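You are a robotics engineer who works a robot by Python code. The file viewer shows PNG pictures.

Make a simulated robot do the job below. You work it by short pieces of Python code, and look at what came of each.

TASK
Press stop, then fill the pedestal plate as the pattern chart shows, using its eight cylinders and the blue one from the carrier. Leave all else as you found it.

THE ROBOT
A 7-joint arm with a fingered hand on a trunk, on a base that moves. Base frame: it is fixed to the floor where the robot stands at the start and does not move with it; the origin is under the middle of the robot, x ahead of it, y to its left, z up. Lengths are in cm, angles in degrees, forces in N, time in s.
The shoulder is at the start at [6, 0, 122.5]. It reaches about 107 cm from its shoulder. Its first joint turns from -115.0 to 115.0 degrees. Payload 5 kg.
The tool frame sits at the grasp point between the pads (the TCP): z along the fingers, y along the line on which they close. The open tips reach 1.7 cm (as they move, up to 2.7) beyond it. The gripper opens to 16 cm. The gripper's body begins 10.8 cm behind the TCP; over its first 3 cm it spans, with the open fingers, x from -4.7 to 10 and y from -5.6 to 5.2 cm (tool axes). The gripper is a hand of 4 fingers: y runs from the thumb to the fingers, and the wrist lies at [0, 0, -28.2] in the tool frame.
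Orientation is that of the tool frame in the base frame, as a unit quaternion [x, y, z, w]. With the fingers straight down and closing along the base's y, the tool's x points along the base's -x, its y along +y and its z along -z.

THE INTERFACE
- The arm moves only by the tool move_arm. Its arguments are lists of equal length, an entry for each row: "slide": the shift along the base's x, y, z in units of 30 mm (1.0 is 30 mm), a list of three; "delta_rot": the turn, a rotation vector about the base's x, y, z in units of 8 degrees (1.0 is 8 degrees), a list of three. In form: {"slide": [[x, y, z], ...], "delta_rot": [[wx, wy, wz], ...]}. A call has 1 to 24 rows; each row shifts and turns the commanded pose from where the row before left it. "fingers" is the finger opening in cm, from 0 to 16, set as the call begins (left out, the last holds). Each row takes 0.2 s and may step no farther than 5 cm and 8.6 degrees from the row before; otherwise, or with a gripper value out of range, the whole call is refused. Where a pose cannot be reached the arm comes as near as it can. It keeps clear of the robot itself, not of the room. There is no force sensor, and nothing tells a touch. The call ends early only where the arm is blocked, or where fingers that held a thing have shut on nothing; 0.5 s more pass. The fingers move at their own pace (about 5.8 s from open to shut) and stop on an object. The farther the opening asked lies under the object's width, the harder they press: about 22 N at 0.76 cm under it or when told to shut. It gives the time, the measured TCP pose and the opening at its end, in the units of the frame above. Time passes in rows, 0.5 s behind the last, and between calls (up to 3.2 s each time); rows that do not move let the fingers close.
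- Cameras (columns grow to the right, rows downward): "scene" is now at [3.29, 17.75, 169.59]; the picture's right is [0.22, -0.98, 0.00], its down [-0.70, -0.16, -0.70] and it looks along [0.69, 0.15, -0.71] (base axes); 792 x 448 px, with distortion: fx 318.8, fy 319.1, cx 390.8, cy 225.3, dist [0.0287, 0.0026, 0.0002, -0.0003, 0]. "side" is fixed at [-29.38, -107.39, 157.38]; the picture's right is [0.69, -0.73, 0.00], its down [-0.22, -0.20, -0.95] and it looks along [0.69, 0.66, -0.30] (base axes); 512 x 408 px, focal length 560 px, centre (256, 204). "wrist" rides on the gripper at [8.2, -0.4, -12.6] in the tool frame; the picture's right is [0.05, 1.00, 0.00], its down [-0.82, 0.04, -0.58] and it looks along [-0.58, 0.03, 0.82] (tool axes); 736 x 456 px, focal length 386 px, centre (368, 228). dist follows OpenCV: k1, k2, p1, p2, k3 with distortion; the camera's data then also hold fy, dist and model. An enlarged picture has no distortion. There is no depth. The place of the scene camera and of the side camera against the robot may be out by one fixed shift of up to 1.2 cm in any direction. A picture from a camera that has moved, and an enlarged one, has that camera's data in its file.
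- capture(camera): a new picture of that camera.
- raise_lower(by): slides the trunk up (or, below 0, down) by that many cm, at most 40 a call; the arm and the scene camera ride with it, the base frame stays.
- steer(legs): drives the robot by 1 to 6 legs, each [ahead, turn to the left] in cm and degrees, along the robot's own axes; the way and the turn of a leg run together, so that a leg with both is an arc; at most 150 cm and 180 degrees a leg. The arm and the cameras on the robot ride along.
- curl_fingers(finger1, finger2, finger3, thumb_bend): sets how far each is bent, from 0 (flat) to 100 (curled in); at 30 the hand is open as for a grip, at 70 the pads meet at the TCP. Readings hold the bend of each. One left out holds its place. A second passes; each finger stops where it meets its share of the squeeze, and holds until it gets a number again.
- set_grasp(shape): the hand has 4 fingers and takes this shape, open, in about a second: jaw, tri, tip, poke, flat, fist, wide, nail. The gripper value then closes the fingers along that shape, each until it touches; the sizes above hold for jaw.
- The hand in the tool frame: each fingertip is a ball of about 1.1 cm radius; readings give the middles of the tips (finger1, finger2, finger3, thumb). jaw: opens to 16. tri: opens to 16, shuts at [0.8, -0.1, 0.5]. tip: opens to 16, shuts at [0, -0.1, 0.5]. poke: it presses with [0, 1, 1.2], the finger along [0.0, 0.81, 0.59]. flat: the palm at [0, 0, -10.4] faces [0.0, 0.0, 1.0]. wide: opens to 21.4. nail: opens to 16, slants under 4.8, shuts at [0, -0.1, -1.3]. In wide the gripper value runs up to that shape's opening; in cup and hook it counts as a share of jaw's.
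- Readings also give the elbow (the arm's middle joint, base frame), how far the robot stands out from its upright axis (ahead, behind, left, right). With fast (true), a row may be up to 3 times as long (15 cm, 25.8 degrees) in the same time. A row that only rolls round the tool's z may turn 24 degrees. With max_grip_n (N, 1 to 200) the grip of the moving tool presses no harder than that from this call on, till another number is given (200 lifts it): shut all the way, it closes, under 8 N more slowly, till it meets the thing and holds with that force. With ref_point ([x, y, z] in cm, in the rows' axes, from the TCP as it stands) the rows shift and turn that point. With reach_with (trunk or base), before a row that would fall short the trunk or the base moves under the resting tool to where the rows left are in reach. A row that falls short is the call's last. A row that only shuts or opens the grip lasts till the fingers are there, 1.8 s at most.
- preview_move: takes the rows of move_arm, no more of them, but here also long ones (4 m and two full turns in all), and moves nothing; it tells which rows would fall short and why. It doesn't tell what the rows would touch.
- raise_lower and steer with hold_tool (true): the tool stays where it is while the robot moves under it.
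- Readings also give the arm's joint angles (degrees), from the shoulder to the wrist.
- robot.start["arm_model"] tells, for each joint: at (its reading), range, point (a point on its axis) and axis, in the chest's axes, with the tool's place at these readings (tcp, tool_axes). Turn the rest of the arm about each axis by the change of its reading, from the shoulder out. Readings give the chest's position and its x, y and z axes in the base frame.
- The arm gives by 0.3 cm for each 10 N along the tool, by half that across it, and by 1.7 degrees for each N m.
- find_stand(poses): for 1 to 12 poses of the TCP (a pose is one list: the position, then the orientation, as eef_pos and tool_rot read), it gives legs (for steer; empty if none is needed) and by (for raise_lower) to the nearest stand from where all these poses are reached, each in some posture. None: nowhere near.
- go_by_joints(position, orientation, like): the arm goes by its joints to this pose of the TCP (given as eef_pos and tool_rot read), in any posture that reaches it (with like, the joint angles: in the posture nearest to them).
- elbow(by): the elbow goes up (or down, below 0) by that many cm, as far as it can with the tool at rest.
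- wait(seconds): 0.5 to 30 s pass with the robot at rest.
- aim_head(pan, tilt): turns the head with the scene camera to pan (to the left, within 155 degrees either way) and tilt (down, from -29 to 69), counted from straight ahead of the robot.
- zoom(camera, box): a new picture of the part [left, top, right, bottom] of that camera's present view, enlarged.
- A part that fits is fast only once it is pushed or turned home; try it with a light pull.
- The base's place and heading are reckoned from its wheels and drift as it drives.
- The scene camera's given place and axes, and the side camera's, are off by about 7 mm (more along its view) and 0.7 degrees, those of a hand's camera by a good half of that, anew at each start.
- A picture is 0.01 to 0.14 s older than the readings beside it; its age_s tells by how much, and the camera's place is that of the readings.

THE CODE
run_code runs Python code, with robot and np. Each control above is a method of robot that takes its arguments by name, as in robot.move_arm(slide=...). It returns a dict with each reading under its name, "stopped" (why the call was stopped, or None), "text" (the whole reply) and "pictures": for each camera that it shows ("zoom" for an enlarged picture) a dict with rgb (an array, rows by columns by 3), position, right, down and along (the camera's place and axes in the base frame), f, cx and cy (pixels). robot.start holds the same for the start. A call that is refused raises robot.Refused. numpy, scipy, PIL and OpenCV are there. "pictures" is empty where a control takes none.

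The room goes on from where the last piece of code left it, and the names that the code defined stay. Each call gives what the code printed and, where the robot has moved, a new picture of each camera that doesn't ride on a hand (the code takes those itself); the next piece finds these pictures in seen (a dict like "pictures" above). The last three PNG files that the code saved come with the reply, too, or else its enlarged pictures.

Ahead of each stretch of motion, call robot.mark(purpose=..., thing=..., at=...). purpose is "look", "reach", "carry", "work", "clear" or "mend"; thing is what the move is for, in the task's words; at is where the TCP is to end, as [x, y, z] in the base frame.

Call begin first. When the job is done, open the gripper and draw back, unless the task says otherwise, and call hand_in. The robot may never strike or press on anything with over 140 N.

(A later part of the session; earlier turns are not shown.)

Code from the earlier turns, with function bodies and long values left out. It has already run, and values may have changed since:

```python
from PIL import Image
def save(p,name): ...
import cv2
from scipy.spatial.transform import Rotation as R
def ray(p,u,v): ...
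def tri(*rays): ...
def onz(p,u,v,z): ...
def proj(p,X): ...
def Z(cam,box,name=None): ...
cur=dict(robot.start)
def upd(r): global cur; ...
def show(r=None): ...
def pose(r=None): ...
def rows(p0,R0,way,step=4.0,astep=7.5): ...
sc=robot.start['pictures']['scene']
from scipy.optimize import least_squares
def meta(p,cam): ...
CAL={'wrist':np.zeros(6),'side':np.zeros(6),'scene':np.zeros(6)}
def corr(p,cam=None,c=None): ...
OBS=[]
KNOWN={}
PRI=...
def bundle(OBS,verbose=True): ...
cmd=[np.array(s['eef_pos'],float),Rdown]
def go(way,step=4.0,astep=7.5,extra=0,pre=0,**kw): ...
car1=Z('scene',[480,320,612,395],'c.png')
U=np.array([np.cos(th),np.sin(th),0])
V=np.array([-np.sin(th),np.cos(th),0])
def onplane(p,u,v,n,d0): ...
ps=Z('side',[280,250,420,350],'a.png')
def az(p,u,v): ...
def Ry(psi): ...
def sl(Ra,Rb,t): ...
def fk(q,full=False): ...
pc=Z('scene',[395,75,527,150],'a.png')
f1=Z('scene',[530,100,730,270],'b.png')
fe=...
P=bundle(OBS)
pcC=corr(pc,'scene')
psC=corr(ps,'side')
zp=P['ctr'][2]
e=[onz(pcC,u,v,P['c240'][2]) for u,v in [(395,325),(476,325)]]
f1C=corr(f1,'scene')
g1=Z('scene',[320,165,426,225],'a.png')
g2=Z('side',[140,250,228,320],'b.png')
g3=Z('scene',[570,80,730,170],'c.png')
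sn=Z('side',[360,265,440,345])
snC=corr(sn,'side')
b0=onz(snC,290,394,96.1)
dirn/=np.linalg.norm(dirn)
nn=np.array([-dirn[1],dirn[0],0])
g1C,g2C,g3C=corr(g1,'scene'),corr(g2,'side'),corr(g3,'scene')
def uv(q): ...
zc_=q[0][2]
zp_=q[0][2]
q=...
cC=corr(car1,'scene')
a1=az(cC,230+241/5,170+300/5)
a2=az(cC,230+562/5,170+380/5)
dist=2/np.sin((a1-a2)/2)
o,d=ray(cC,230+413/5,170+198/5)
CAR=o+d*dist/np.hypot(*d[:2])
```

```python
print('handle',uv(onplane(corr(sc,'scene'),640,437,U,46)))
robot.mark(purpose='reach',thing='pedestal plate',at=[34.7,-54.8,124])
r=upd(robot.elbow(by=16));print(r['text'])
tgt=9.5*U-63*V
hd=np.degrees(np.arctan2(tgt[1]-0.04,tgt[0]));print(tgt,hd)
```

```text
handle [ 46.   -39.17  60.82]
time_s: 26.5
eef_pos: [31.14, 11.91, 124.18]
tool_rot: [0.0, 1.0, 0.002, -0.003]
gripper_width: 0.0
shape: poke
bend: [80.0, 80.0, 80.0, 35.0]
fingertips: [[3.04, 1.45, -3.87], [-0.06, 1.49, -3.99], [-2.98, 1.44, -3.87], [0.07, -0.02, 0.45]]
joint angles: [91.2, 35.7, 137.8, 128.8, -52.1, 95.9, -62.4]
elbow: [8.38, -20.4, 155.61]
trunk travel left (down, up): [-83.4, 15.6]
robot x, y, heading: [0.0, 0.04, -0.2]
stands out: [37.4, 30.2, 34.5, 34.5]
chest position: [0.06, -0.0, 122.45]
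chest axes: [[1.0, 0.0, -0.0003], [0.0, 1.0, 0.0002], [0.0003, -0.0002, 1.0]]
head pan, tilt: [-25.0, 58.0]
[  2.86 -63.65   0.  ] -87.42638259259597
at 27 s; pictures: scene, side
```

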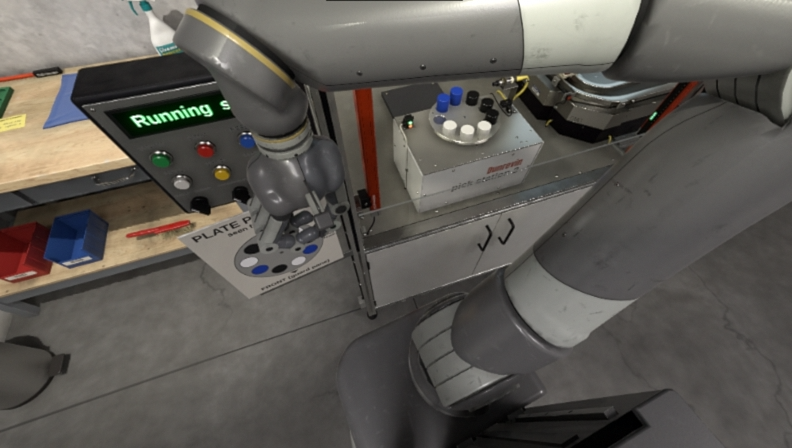

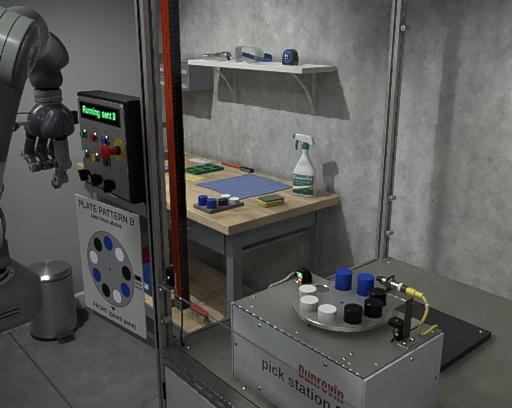

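```python
pc2=Z('scene',[420,70,552,145],'a.png')
robot.mark(purpose='reach',thing='pedestal plate',at=[35,-55,124])
r=upd(robot.steer(legs=[[0,-87.2],[63.7,0],[0,81.4]]));print(r['text'])
r=upd(robot.aim_head(pan=-5,tilt=45))
cmd[0],cmd[1]=pose()
```

```text
time_s: 37.2
eef_pos: [36.47, -54.5, 124.09]
tool_rot: [0.055, 0.998, 0.001, 0.0]
gripper_width: 0.0
shape: poke
bend: [80.0, 80.0, 80.0, 35.0]
fingertips: [[3.04, 1.45, -3.87], [-0.06, 1.49, -3.99], [-2.98, 1.44, -3.87], [0.07, -0.02, 0.45]]
joint angles: [91.0, 35.9, 137.9, 129.0, -52.4, 95.9, -62.1]
elbow: [10.07, -84.0, 155.42]
trunk travel left (down, up): [-83.3, 15.7]
robot x, y, heading: [4.0, -62.82, -6.6]
stands out: [37.3, 30.2, 34.5, 34.5]
chest position: [4.28, -62.75, 122.42]
chest axes: [[0.9937, -0.1117, 0.0], [0.1117, 0.9937, 0.0001], [0.0, -0.0001, 1.0]]
head pan, tilt: [-25.0, 58.0]
at 38 s; pictures: scene, side, a.png
```

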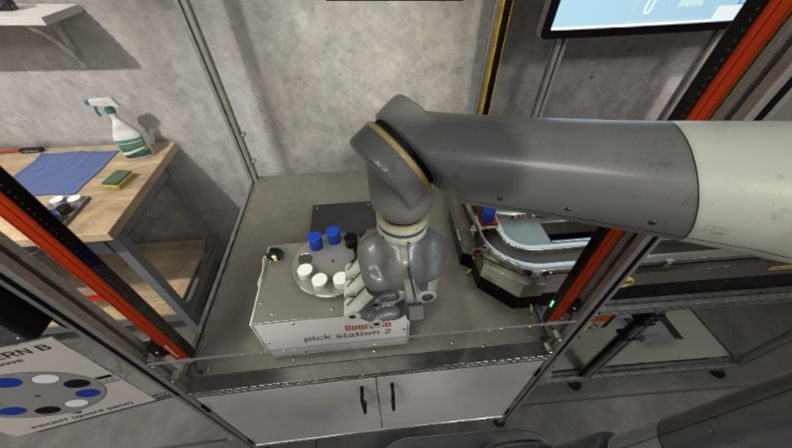

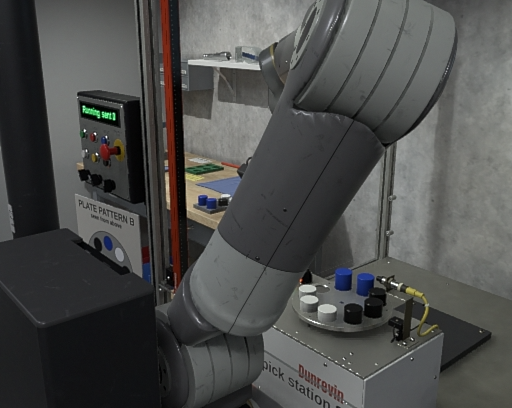

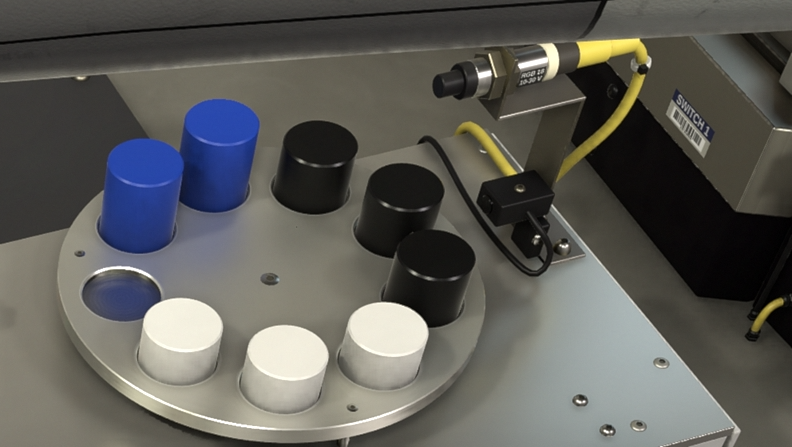

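```python
pc2C=corr(pc2,'scene');snC=corr(sn,'side')
SENS={}
for nm,a_,b_ in [('tip',(439,86),(141,67)),('Lfront',(496,117),(185,143)),('topfront',(586,98),(288,184)),('boxscrew',(519,188),(243,282)),('footscrew',(563,245),(281,401))]:
    q=tri(ray(pc2C,*a_),ray(snC,*b_));SENS[nm]=q[0]-P['ctr'];print(nm,q[0]-P['ctr'],q[1])
robot.mark(purpose='reach',thing='white cylinder',at=[65.3,-35.8,100.5])
r=upd(robot.set_grasp(shape='tip'));show()
w=robot.capture(camera='wrist')['pictures']['wrist'];save(w,'a.png')
p5=Z('scene',[255,220,387,305],'b.png')
car2=Z('scene',[440,185,572,260],'c.png')
```

```text
tip [ 0.38 -8.44  8.65] [0.01, 0.01]
Lfront [ -1.02 -11.55   6.75] [0.06, 0.06]
topfront [ -1.76 -16.58   6.88] [0.01, 0.01]
boxscrew [ -1.12 -14.7    1.59] [0.02, 0.02]
footscrew [ -2.8  -17.68  -1.93] [0.01, 0.01]
stopped : None
time_s : 39.3
eef_pos : [36.48, -54.52, 124.1]
tool_rot : [0.055, 0.998, 0.001, 0.0]
gripper_width : 15.88
shape : tip
bend : [5.0, 32.0, 5.0, 30.0]
fingertips : [[2.98, 12.11, -1.18], [-0.02, 8.61, 0.85], [-3.01, 12.06, -1.25], [0.02, -8.9, 0.6]]
joint angles : [91.0, 35.9, 137.9, 129.0, -52.4, 95.9, -62.1]
elbow : [10.07, -84.0, 155.42]
robot x, y, heading : [4.0, -62.82, -6.7]
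chest position : [4.28, -62.73, 122.42]
at 39 s; pictures: scene, side, a.png, b.png, c.png
```

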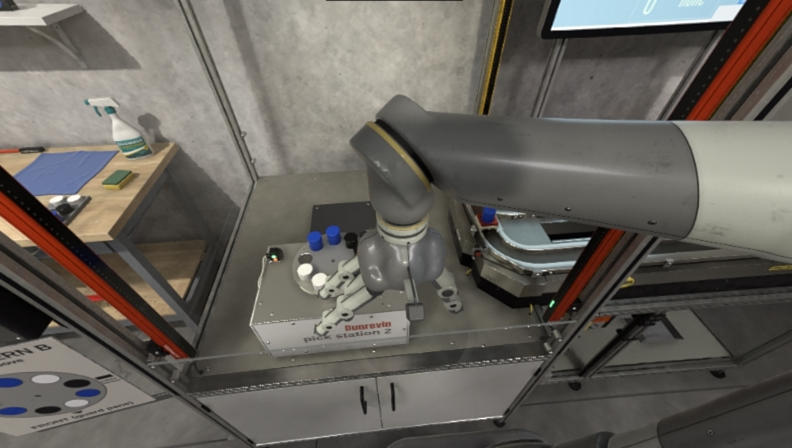

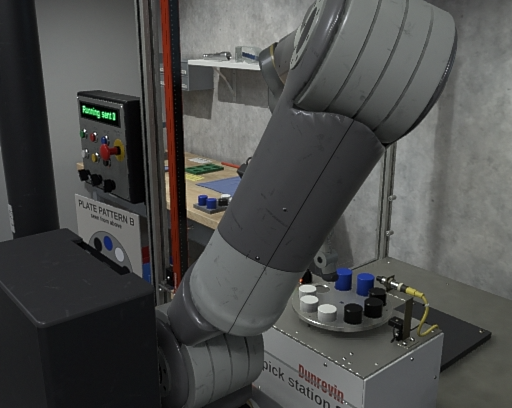

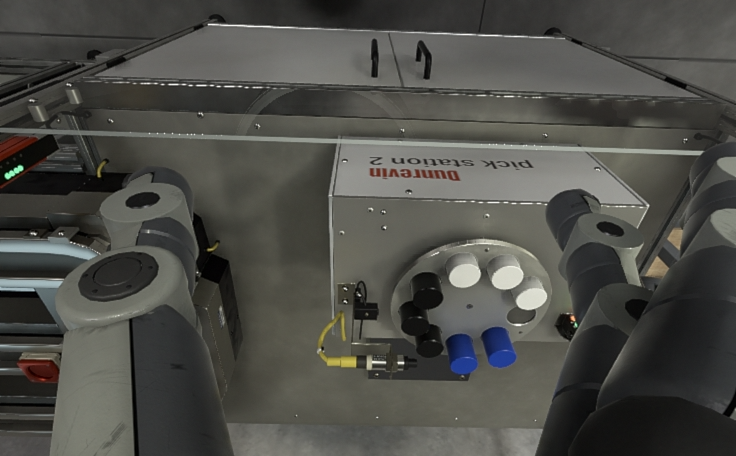

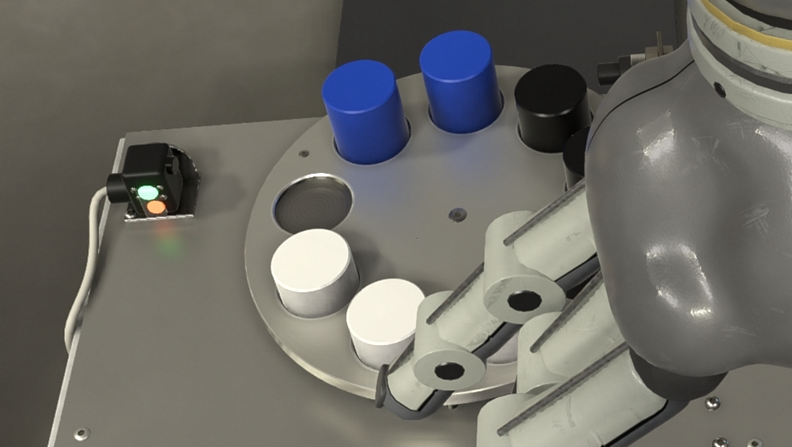

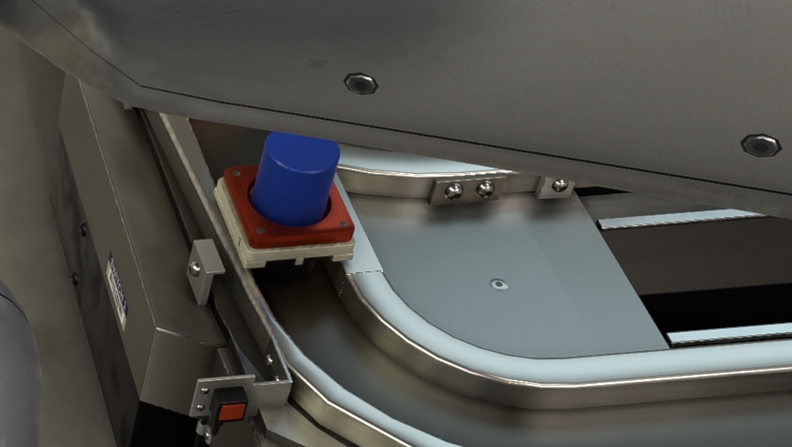

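```python
w1=Z('wrist',[350,230,590,380],'a.png');w1r=dict(cur)
w1C=corr(w1,'wrist');p5C=corr(p5,'scene')
for n in sorted(fe): print(n,proj(w1C,P[n]),proj(p5C,P[n]))
print(proj(corr(car2,'scene'),CAR))
```

```text
c000 [[171.94 273.66]] [[619.36 165.02]]
c040 [[217.02 345.41]] [[569.36 101.52]]
c080 [[322.88 396.31]] [[473.4   66.72]]
c120 [[439.7  375.96]] [[376.2   96.59]]
c200 [[528.15 189.97]] [[326.95 272.08]]
c240 [[454.62 123.06]] [[403.72 325.41]]
c280 [[322.02 116.49]] [[516.67 318.82]]
c320 [[210.71 186.82]] [[600.86 247.94]]
ctr [[338.72 213.91]] [[476.15 227.19]]
ps1 [[495.42 295.49]] [[320.71 164.02]]
ps2 [[391.99  37.42]] [[462.12 392.13]]
[[334.64 174.14]]
at 39 s; pictures: a.png
```

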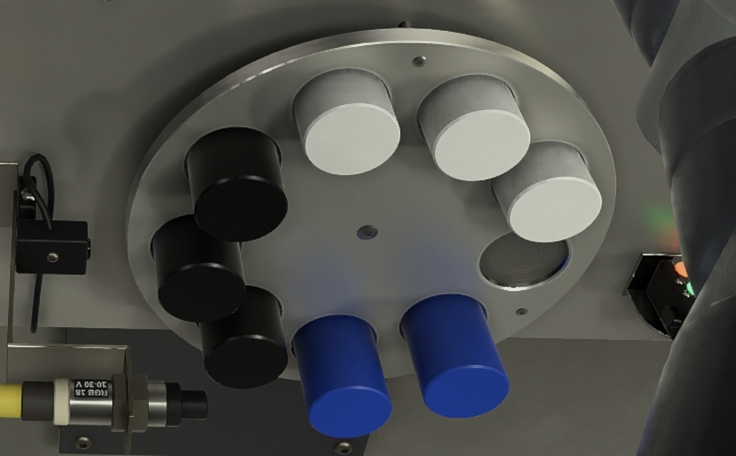

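```python
def m1_(p,cam): q=meta(p,cam);q['ep']=1;return q
NEW=[]
for n,u,v in [('c000',202,291),('c040',245,361),('c080',349,411),('c120',466,392),('c200',555,209),('c240',481,145),('c280',352,139),('c320',241,208),('ctr',367,232.5),('ps1',521.5,311.5),('ps2',419,61.5)]: NEW.append((m1_(w1,'wrist'),n,u,v,1.5))
for n,u,v in [('c040',551,90),('c080',456,55),('c120',360,85),('c200',312,259),('ctr',457,214.5),('ps1',304,153)]: NEW.append((m1_(p5,'scene'),n,u,v,1.5))
for n,a_,b_ in [('carA',(230+126/5,170+393/5),(236,174)),('carB',(230+393/5,170+595/5),(261,231)),('carC',(230+657/5,170+504/5),(343,225)),('carT',(230+413/5,170+198/5),(303,151))]:
    OBS.append((meta(car1,'scene'),n,*a_,3));NEW.append((m1_(car2,'scene'),n,*b_,2))
def T1(X,g):
    c=np.array([68,-43,0]);return R.from_euler('z',g[2],degrees=True).apply(X-c)+c+[g[0],g[1],0]
def bundle2(OBS):
    names=sorted({o[1] for o in OBS if o[1] not in KNOWN})
    X0=[P[n] if n in P else tri(*[ray(corr(o[0]),o[2],o[3]) for o in OBS if o[1]==n])[0] for n in names]
    cams=list(CAL)
    x0=np.concatenate([CAL[c] for c in cams]+[np.zeros(3)]+X0)
    def f(x):
        C={c:x[6*i:6*i+6] for i,c in enumerate(cams)}
        Q=dict(KNOWN);Q.update({n:x[21+3*i:24+3*i] for i,n in enumerate(names)})
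        res=[(proj(corr(m,c=C[m['cam']]),T1(Q[n],x[18:21]) if m.get('ep') else Q[n])[0]-[u,v])/sg for m,n,u,v,sg in OBS]
        return np.concatenate(res+[C[c]/PRI[c] for c in cams])
    sol=least_squares(f,x0,loss='soft_l1');x=sol.x
    for i,c in enumerate(cams): CAL[c]=x[6*i:6*i+6].copy();print(c,CAL[c])
    rr=sol.fun[:2*len(OBS)].reshape(-1,2)
    print('drift',x[18:21],'rms',np.sqrt((rr**2).mean()),[(o[0]['cam'],o[1],r_.round(1).tolist()) for o,r_ in zip(OBS,rr) if np.abs(r_).max()>2])
    return {n:T1(x[21+3*i:24+3*i],x[18:21]) for i,n in enumerate(names)},x[18:21]
P1,G=bundle2(OBS+NEW)
for n in P1:
    if n[0] in 'cp':
        q=P1[n]-P1['ctr'];print(n,P1[n],round(np.degrees(np.arctan2(q[1],q[0])),1),round(np.hypot(*q[:2]),2),round(q[2],2))
RC=T1(np.array([[42.07,-97.18,0],[44.55,-97.69,0]]),G);print(RC)
```

```text
wrist [ 0.    0.02 -0.49  0.12 -0.38  0.14]
side [ 0.44 -0.47  0.38  0.01  0.16 -0.02]
scene [ 0.33 -0.13  0.79  0.2  -1.32  0.32]
drift [1.26 0.8  0.42] rms 0.35990320221284483 [('side', 'return', [0.6, -2.5])]
c000 [ 70.07 -50.01 101.17] -87.1 8.0 2.78
c040 [ 75.12 -47.92 101.21] -47.2 8.03 2.82
c080 [ 77.65 -43.02 102.43] -7.1 8.04 4.04
c120 [ 76.35 -37.69 102.53] 33.0 7.96 4.13
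c200 [ 66.49 -34.63 100.5 ] 113.3 8.05 2.1
c240 [ 62.48 -38.34 100.49] 152.9 8.08 2.09
c280 [ 61.76 -43.79 100.52] -167.4 8.1 2.12
c320 [ 64.71 -48.4  101.29] -127.9 8.08 2.9
call [ 49.29  30.89 125.08] 105.6 75.71 26.68
carA [ 82.86 -91.51  94.89] -75.1 51.22 -3.51
carB [ 78.27 -91.15  94.81] -80.1 49.87 -3.59
carC [ 77.72 -95.68  94.91] -81.5 54.25 -3.48
carT [ 80.24 -93.64  98.6 ] -78.4 52.69 0.2
ctr [ 69.67 -42.02  98.4 ] 0.0 0.0 0.0
ps1 [ 75.83 -33.87  98.4 ] 52.9 10.22 0.0
ps2 [ 59.51 -40.72  98.38] 172.7 10.24 -0.01
[[ 43.73 -96.57   0.  ]
 [ 46.21 -97.06   0.  ]]
at 39 s; pictures: none, as the robot has not moved
```

```python
PL={'c':P1['ctr'].copy(),'a0':-87.2,'r':8.04}
def slot(k,h=0):
    a=np.radians(PL['a0']+k);return PL['c']+np.array([PL['r']*np.cos(a),PL['r']*np.sin(a),h])
def bez(ctrl,t):
    c=[np.array(x,float) for x in ctrl]
    while len(c)>1: c=[(1-t)*a+t*b for a,b in zip(c[:-1],c[1:])]
    return c[0]
def curve(ctrl,R1,n,rot=(0,1),ease=0.6,start=None):
    p0,R0=start or cmd;way=[]
    for i in range(1,n+1):
        t=i/n;t=(1-ease)*t+ease*(3*t*t-2*t**3)
        tr=np.clip((i/n-rot[0])/(rot[1]-rot[0]),0,1)
        way.append((bez([p0]+list(ctrl),t),sl(R0,R1,tr),4.99))
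    return way
def pv(way):
    S,D=rows(*cmd,way,astep=8.55)
    t=robot.preview_move(slide=S,delta_rot=D)['text'].split('\n')[0];print(len(S),t);return t.startswith('every')
tg=slot(240,6.8)
way=curve([[56,-42,118],tg],Ry(133),17)
if pv(way):
    robot.mark(purpose='reach',thing='white cylinder',at=slot(240,1.95).round(1).tolist())
    r=go(way,astep=8.55,fingers=5.6,max_grip_n=12);show()
    w=robot.capture(camera='wrist')['pictures']['wrist'];save(w,'a.png');w2=w;w2r=dict(cur)
    s2=Z('side',[250,190,450,350],'b.png')
    c2=Z('scene',[240,200,420,320],'c.png')
```

```text
17 every row is in reach
rows 17 stopped None err [-0.12  0.07 -0.11] [-0.23  0.28 -0.04] w 5.59
stopped : None
time_s : 43.2
eef_pos : [62.4, -38.28, 105.09]
tool_rot : [-0.366, 0.93, -0.001, -0.003]
gripper_width : 5.59
shape : tip
bend : [2.0, 56.0, 2.0, 56.0]
fingertips : [[2.96, 12.46, -1.5], [-0.07, 3.8, 0.57], [-3.0, 12.48, -1.5], [0.02, -4.08, 0.41]]
joint angles : [9.0, 48.6, 61.6, 94.0, -68.3, 78.6, -97.3]
elbow : [40.23, -68.19, 146.6]
robot x, y, heading : [4.0, -62.82, -6.7]
chest position : [4.27, -62.7, 122.44]
at 43 s; pictures: scene, side, a.png, b.png, c.png
```

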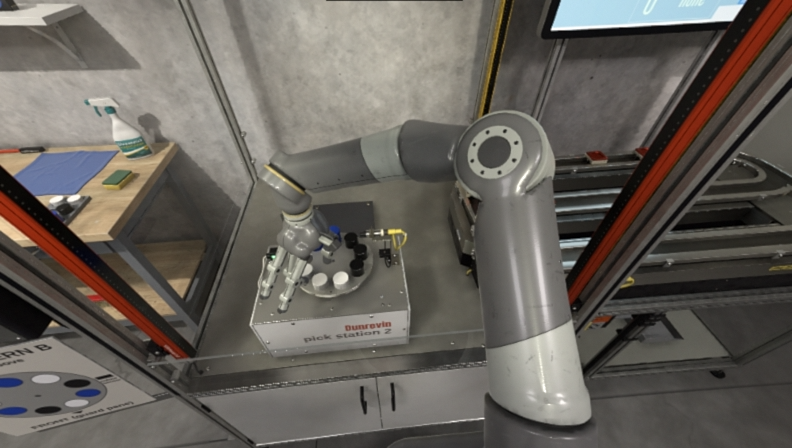

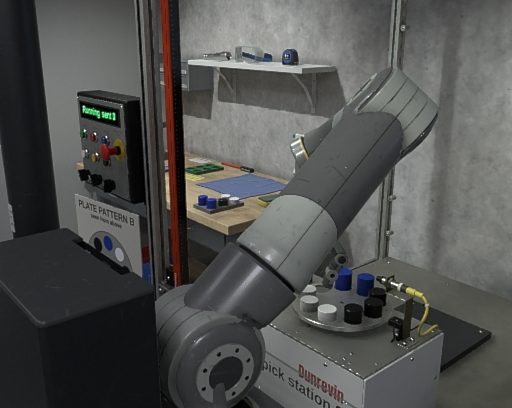

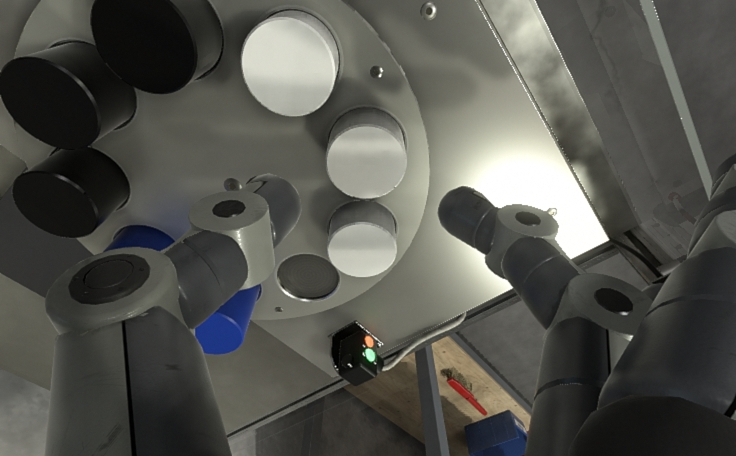

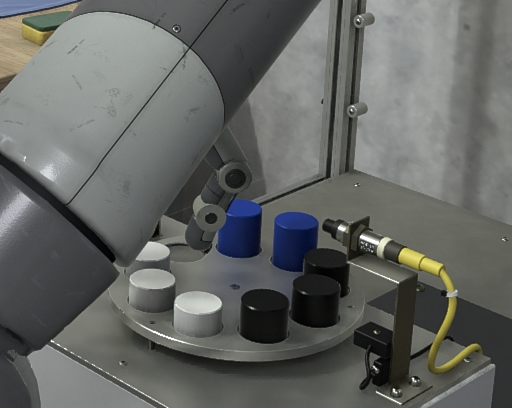

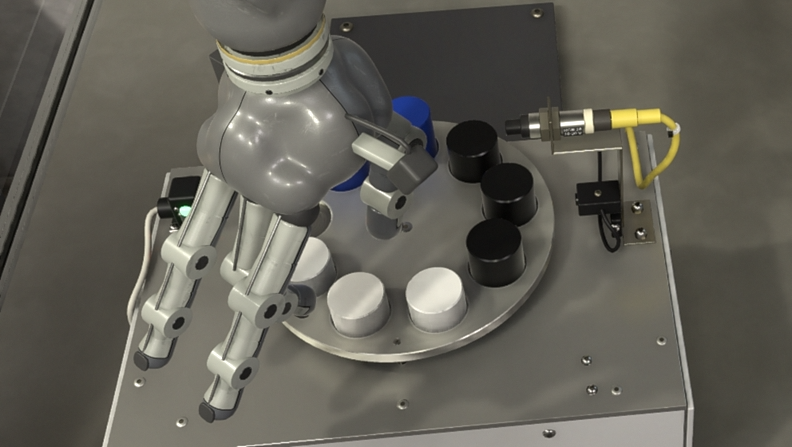

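```python
HT={'W':2.1,'K':2.9,'B':4.1}
state={0:'K',40:'K',80:'B',120:'B',160:None,200:'W',240:'W',280:'W',320:'K'}
RCY=2.0;RPK=2.16;RPL=11.2
def circ(c,r,n=72):
    t=np.linspace(0,2*np.pi,n,endpoint=False);return np.array(c)+np.stack([r*np.cos(t),r*np.sin(t),0*t],1)
def overlay(pC,name,extra=(),sc_=1.5):
    im=cv2.resize(np.ascontiguousarray(pC['rgb']),None,fx=sc_,fy=sc_,interpolation=cv2.INTER_CUBIC)
    im=(255*(im/255.)**0.8).astype(np.uint8)
    def dr(X,col):
        for u,v in proj(pC,X):
            if abs(u)<5000 and abs(v)<5000: cv2.circle(im,(int(round((u*sc_-.5)*16)),int(round((v*sc_-.5)*16))),14,col,-1,cv2.LINE_AA,4)
    dr(circ(PL['c'],RPL,150),(0,255,255))
    for k,s_ in state.items():
        dr(circ(slot(k),RPK,36),(255,255,0))
        if s_: dr(circ(slot(k,HT[s_]),RCY,36),(255,0,0))
    dr([PL['c']]+[PL['c']+10.24*np.array([np.cos(a),np.sin(a),0]) for a in np.radians(PL['a0']+np.array([20,140,260]))],(255,0,255))
    for X in extra: dr(X,(0,255,0))
    Image.fromarray(im).save(name)
def tipsW(r=None):
    r=r or cur;p,Rr=pose(r);return p+Rr.apply(r['fingertips'])
w2z=Z('wrist',[0,0,540,335])
overlay(corr(w2z,'wrist'),'a.png',[tipsW()])
c2z=Z('scene',[270,222,402,305])
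overlay(corr(c2z,'scene'),'b.png',[tipsW()])
```

```text
at 43 s; pictures: a.png, b.png
```

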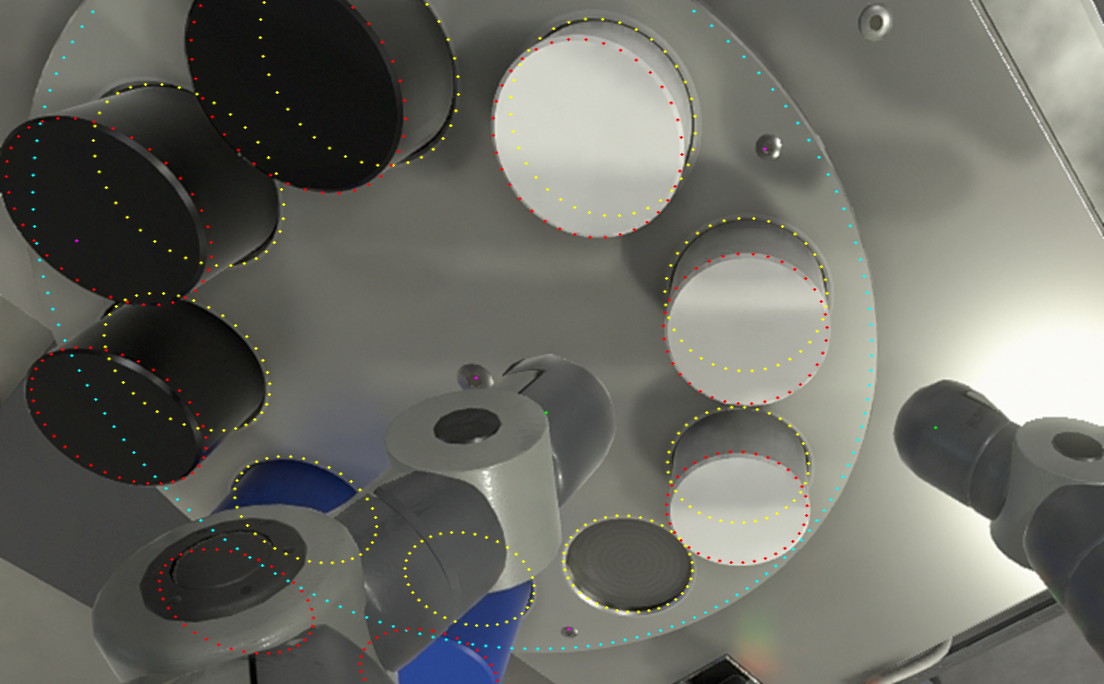

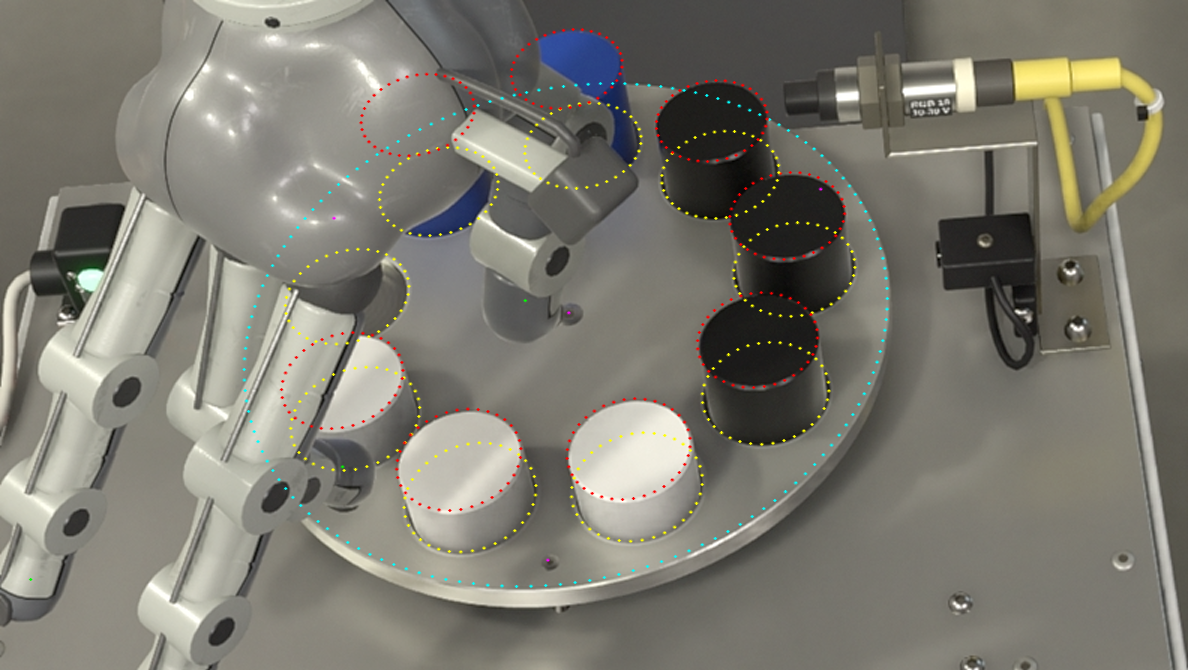

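```python
RPL=11.3
def line(p1,n,R1=None,ease=0.6): return curve([p1],R1 or cmd[1],n,ease=ease)
r=go(line(slot(240,2.05),4));show()
wa=Z('wrist',[120,60,620,370]);war=dict(cur);overlay(corr(wa,'wrist'),'a.png',[tipsW()])
r=go([],extra=1,fingers=3.0,max_grip_n=10);print(r['text'])
wb=Z('wrist',[120,60,620,370]);wbr=dict(cur);overlay(corr(wb,'wrist'),'b.png',[tipsW()])
_=Z('side',[270,250,370,330],'c.png')
```

```text
rows 4 stopped None err [-0.02  0.15  0.13] [-0.23  0.28 -0.29] w 5.59
stopped : None
time_s : 44.5
eef_pos : [62.5, -38.2, 100.58]
tool_rot : [-0.364, 0.931, -0.001, -0.003]
gripper_width : 5.59
shape : tip
bend : [2.0, 56.0, 2.0, 56.0]
fingertips : [[2.96, 12.46, -1.5], [-0.07, 3.8, 0.57], [-3.0, 12.48, -1.5], [0.02, -4.08, 0.41]]
joint angles : [7.5, 52.0, 58.7, 95.2, -69.9, 73.7, -93.6]
elbow : [41.97, -67.66, 144.72]
robot x, y, heading : [4.0, -62.82, -6.7]
chest position : [4.28, -62.73, 122.44]
rows 1 stopped None err [-0.01  0.16  0.09] [-0.08  0.21 -0.29] w 3.68
time_s: 45.6
eef_pos: [62.51, -38.19, 100.54]
tool_rot: [-0.364, 0.931, 0.0, -0.002]
gripper_width: 3.68
shape: tip
bend: [12.0, 62.0, 12.0, 61.0]
fingertips: [[3.0, 11.34, -0.6], [-0.06, 2.74, 0.61], [-3.05, 11.27, -0.6], [-0.03, -2.99, 0.45]]
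joint angles: [7.5, 52.1, 58.6, 95.3, -69.9, 73.6, -93.5]
elbow: [41.97, -67.66, 144.72]
joints allow a turn about the tool's z of: [360.0, -80.0]
trunk travel left (down, up): [-83.3, 15.7]
robot x, y, heading: [4.0, -62.82, -6.7]
stands out: [62.4, 30.2, 42.3, 34.5]
chest position: [4.3, -62.72, 122.44]
chest axes: [[0.9936, -0.1129, -0.0001], [0.1129, 0.9936, -0.0001], [0.0001, 0.0001, 1.0]]
head pan, tilt: [-5.0, 45.0]
at 46 s; pictures: scene, side, a.png, b.png, c.png
```

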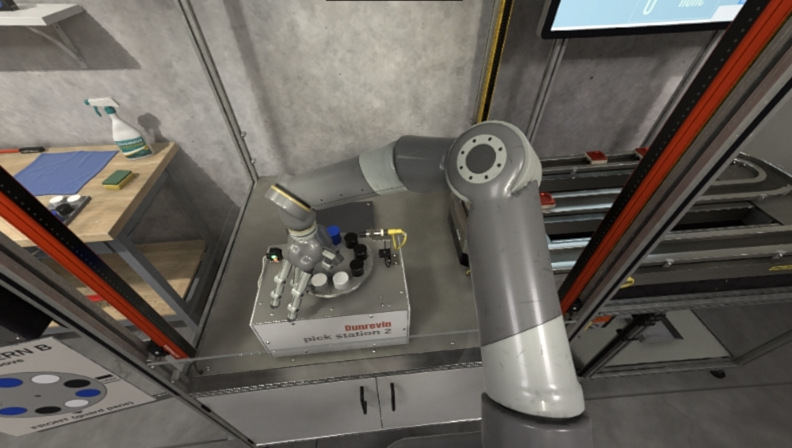

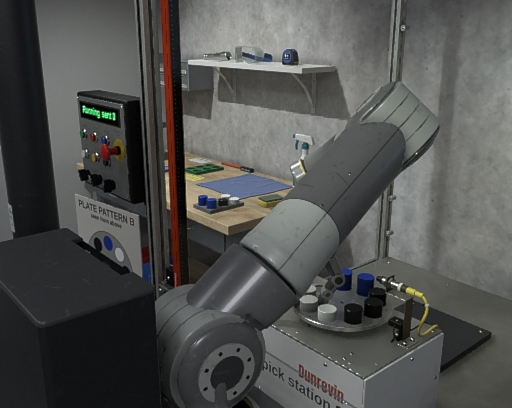

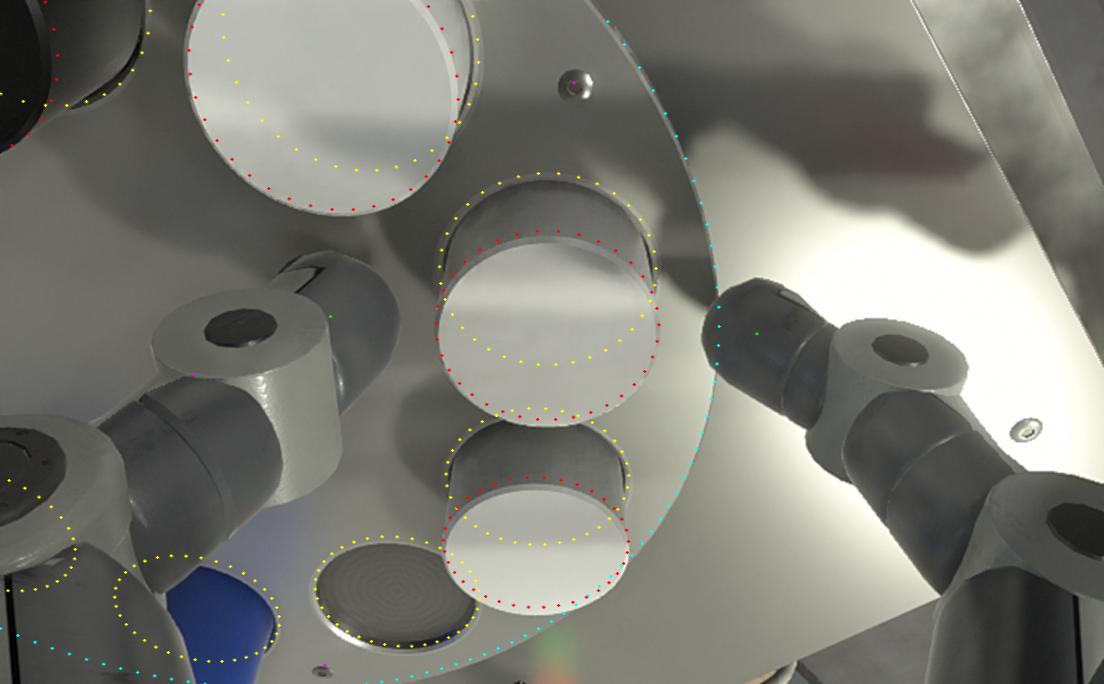

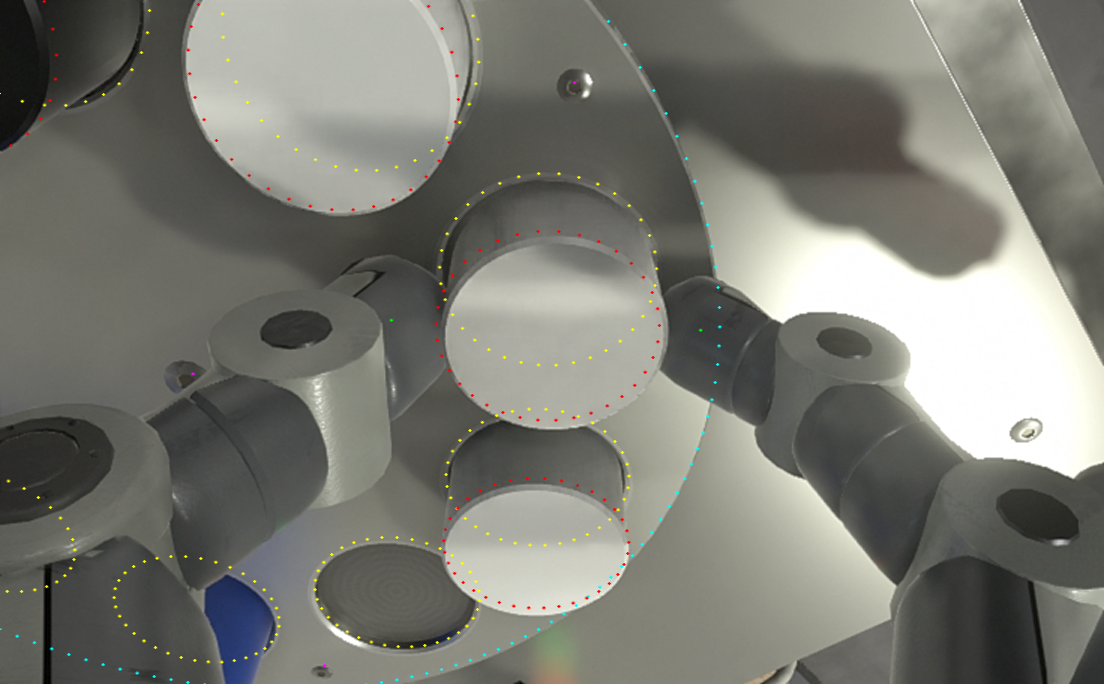

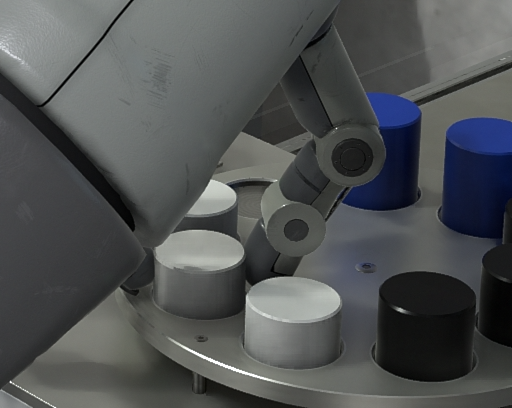

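```python
def fitcirc(pC,bbox,z,r=RCY,sc_=1.5,freez=False,guess=None):
    # bbox = left,top,right,bottom of the ellipse in overlay px (None = unseen)
    def f(x):
        q=proj(pC,circ([x[0],x[1],x[2] if freez else z],r,180))*sc_
        b=[q[:,0].min(),q[:,1].min(),q[:,0].max(),q[:,1].max()]
        return [a-b_ for a,b_ in zip(b,bbox) if b_ is not None]+[(x[2]-z)*0.01]
    g=guess if guess is not None else pose()[0]
    s_=least_squares(f,[g[0],g[1],z]);return s_.x,np.round(s_.fun,1)
def totool(X,r=None):
    p,Rr=pose(r);return Rr.inv().apply(np.array(X)-p)
c,res=fitcirc(corr(wb,'wrist'),[445,236,667,429],slot(240,2.05)[2],r=2.02);print(c,res,totool(c))
HOLD=totool(c)
def tcp_for(k,Rr,h):
    o=Rr.apply(HOLD);t=slot(k,h);t[:2]-=o[:2];return t
def arc(p1,R1,ztop,n,mid=None,rot=(0.2,0.85),rise=1.5):
    # up, over and down: a rounded path at height ztop
    p0=cmd[0].copy();p1=np.array(p1,float)
    T=np.linspace(0,1,400);sm=lambda x:(lambda y:y*y*(3-2*y))(np.clip(x,0,1))
    s_=sm((T-0.17)/0.68)
    xy=np.array([bez([p0[:2]]+([np.array(m_)[:2] for m_ in mid] if mid is not None else [])+[p1[:2]],a) for a in s_])
    z=np.where(T<0.5,p0[2]+(ztop-p0[2])*np.sin(np.clip(T/0.3,0,1)*np.pi/2),p1[2]+(ztop-p1[2])*np.sin(np.clip((1-T)/0.27,0,1)*np.pi/2))
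    X=np.c_[xy,z];way=[]
    for i in range(1,n+1):
        t=i/n;j=int(round(t*399));tr=np.clip((t-rot[0])/(rot[1]-rot[0]),0,1)
        way.append((X[j],sl(cmd[1],R1,tr),4.99))
    return way
GH=pose()[0][2]-PL['c'][2];print('grip height',GH)
R1=Ry(88)
way=arc(tcp_for(160,R1,GH+1.4),R1,PL['c'][2]+GH+4.0,11)
print(np.array([w_[0]-PL['c'] for w_ in way]))
if pv(way):
    robot.mark(purpose='carry',thing='white cylinder',at=tcp_for(160,R1,GH).round(1).tolist())
    r=go(way,astep=8.55);show();state[240]=None
def held(h):
    p,Rr=pose();t=p+Rr.apply(HOLD);return [circ(t,2.02,36),circ(t-[0,0,h],2.0,36),tipsW()]
wc=Z('wrist',[120,60,620,370]);overlay(corr(wc,'wrist'),'a.png',held(2.5))
c2z=Z('scene',[260,222,392,305],'b.png')
```

```text
[ 62.53 -38.12 100.45] [-0.9  2.   0.9 -2.5  0. ] [-0.06  0.03  0.09]
grip height 2.1416135710106516
[[-7.15  3.68  3.91]
 [-7.14  3.68  5.4 ]
 [-6.56  3.92  6.1 ]
 [-5.29  4.46  6.14]
 [-3.58  5.17  6.14]
 [-1.66  5.98  6.14]
 [ 0.1   6.72  6.14]
 [ 1.49  7.31  6.14]
 [ 2.25  7.62  5.82]
 [ 2.31  7.65  4.84]
 [ 2.31  7.65  3.54]]
11 every row is in reach
rows 11 stopped None err [-0.1   0.12  0.2 ] [0.12 0.11 0.17] w 3.65
stopped : None
time_s : 48.3
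eef_pos : [71.88, -34.26, 102.14]
tool_rot : [0.016, 1.0, 0.001, -0.001]
gripper_width : 3.65
shape : tip
bend : [26.0, 62.0, 26.0, 61.0]
fingertips : [[3.0, 9.57, 0.39], [-0.06, 2.9, 0.56], [-3.02, 9.61, 0.43], [0.08, -3.07, 0.39]]
joint angles : [-5.4, 58.8, 50.4, 69.2, -68.4, 84.3, -64.1]
elbow : [44.51, -60.85, 140.46]
robot x, y, heading : [4.0, -62.82, -6.7]
chest position : [4.28, -62.7, 122.44]
at 48 s; pictures: scene, side, a.png, b.png
```

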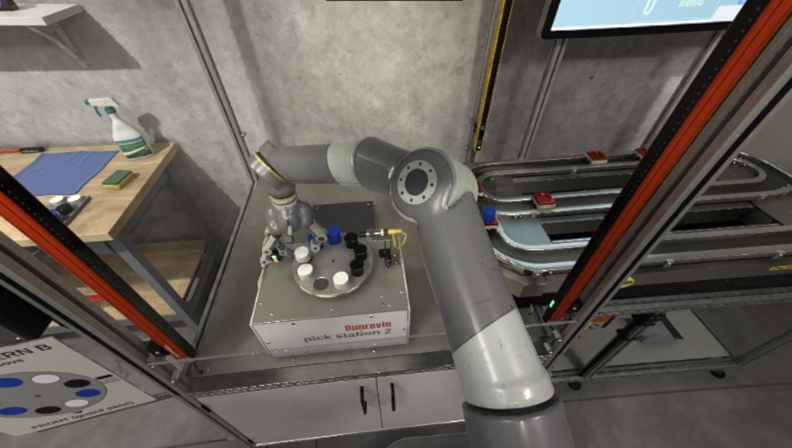

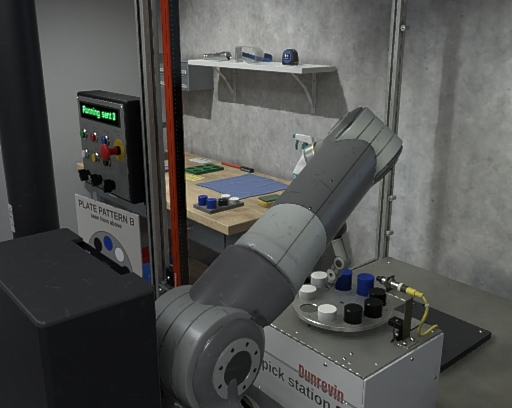

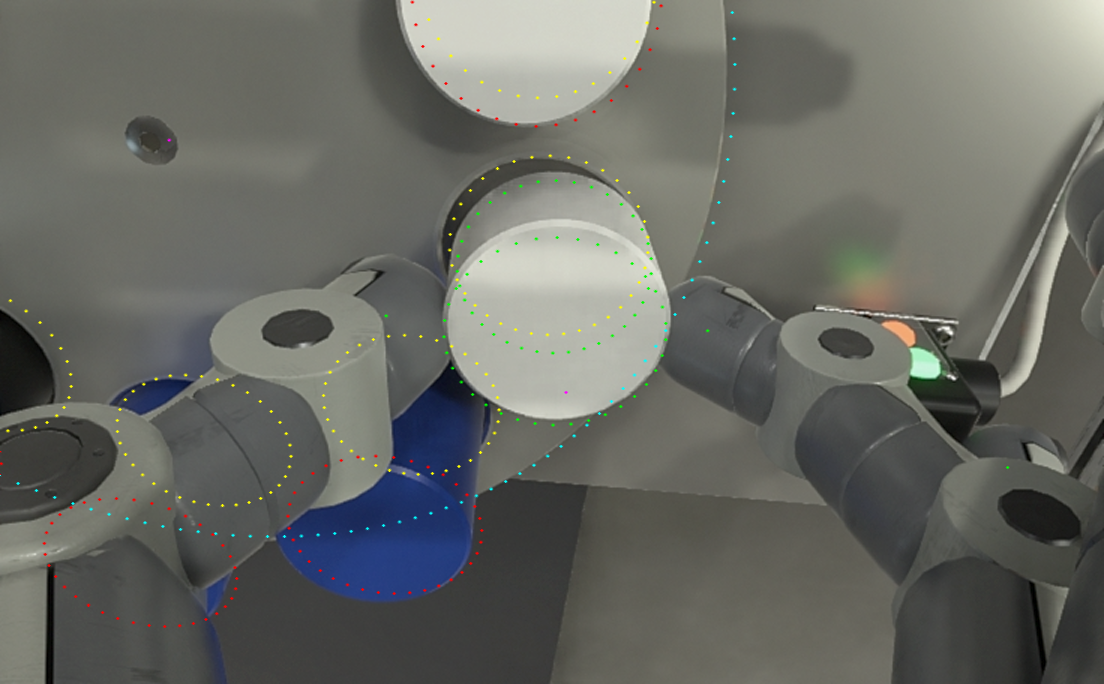

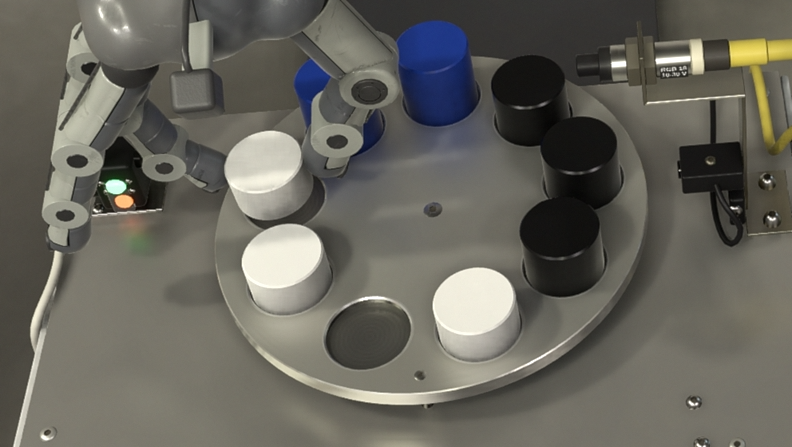

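```python
c3=Z('scene',[240,222,372,297]);overlay(corr(c3,'scene'),'a.png',held(2.5))
s3=Z('side',[275,245,361,330]);s3C=corr(s3,'side');print(s3['position'],s3['right'])
def sideC(p):
    q=corr(p,'side');q['position']=T1(q['position'],G)
    for k in ('right','down','along'): q[k]=R.from_euler('z',G[2],degrees=True).apply(q[k])
    return q
overlay(sideC(s3),'b.png',held(2.5),2)
wf=Z('wrist',[0,0,736,456]);overlay(corr(wf,'wrist'),'c.png',held(2.5))
for r_ in (w1r,w2r,war,wbr,cur):
    t,Rm=fk(r_['joint angles']);A_=np.array(r_['chest axes']).T
    print(np.array(r_['chest position'])+A_@t-r_['eef_pos'],np.degrees((R.from_matrix(A_@Rm)*pose(r_)[1].inv()).as_rotvec()))
for p_,r_ in ((w1,w1r),(w2z,w2r),(wa,war),(wb,wbr),(wc,cur)):
    print(totool(p_['position'],r_),pose(r_)[1].inv().apply(p_['along'])*100)
```

```text
[ -29.38 -107.39  157.38] [ 0.69 -0.73  0.  ]
[-0.08  0.08  0.04] [ 0.05  0.06 -0.04]
[-0.05 -0.01  0.06] [ 0.06 -0.1  -0.03]
[-0.01 -0.05 -0.05] [ 0.12 -0.1   0.11]
[-0.08 -0.1  -0.19] [-0.07  0.09  0.07]
[ 0.01 -0.   -0.11] [-0.08  0.05  0.07]
[  8.22  -0.24 -12.59] [-57.53   3.12  81.74]
[  8.15  -0.3  -12.65] [-57.74   2.98  81.59]
[  8.11  -0.43 -12.41] [-57.94   2.96  81.46]
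[  8.09  -0.42 -12.43] [-57.76   2.89  81.59]
[  8.12  -0.41 -12.53] [-57.67   2.92  81.65]
at 48 s; pictures: a.png, b.png, c.png
```

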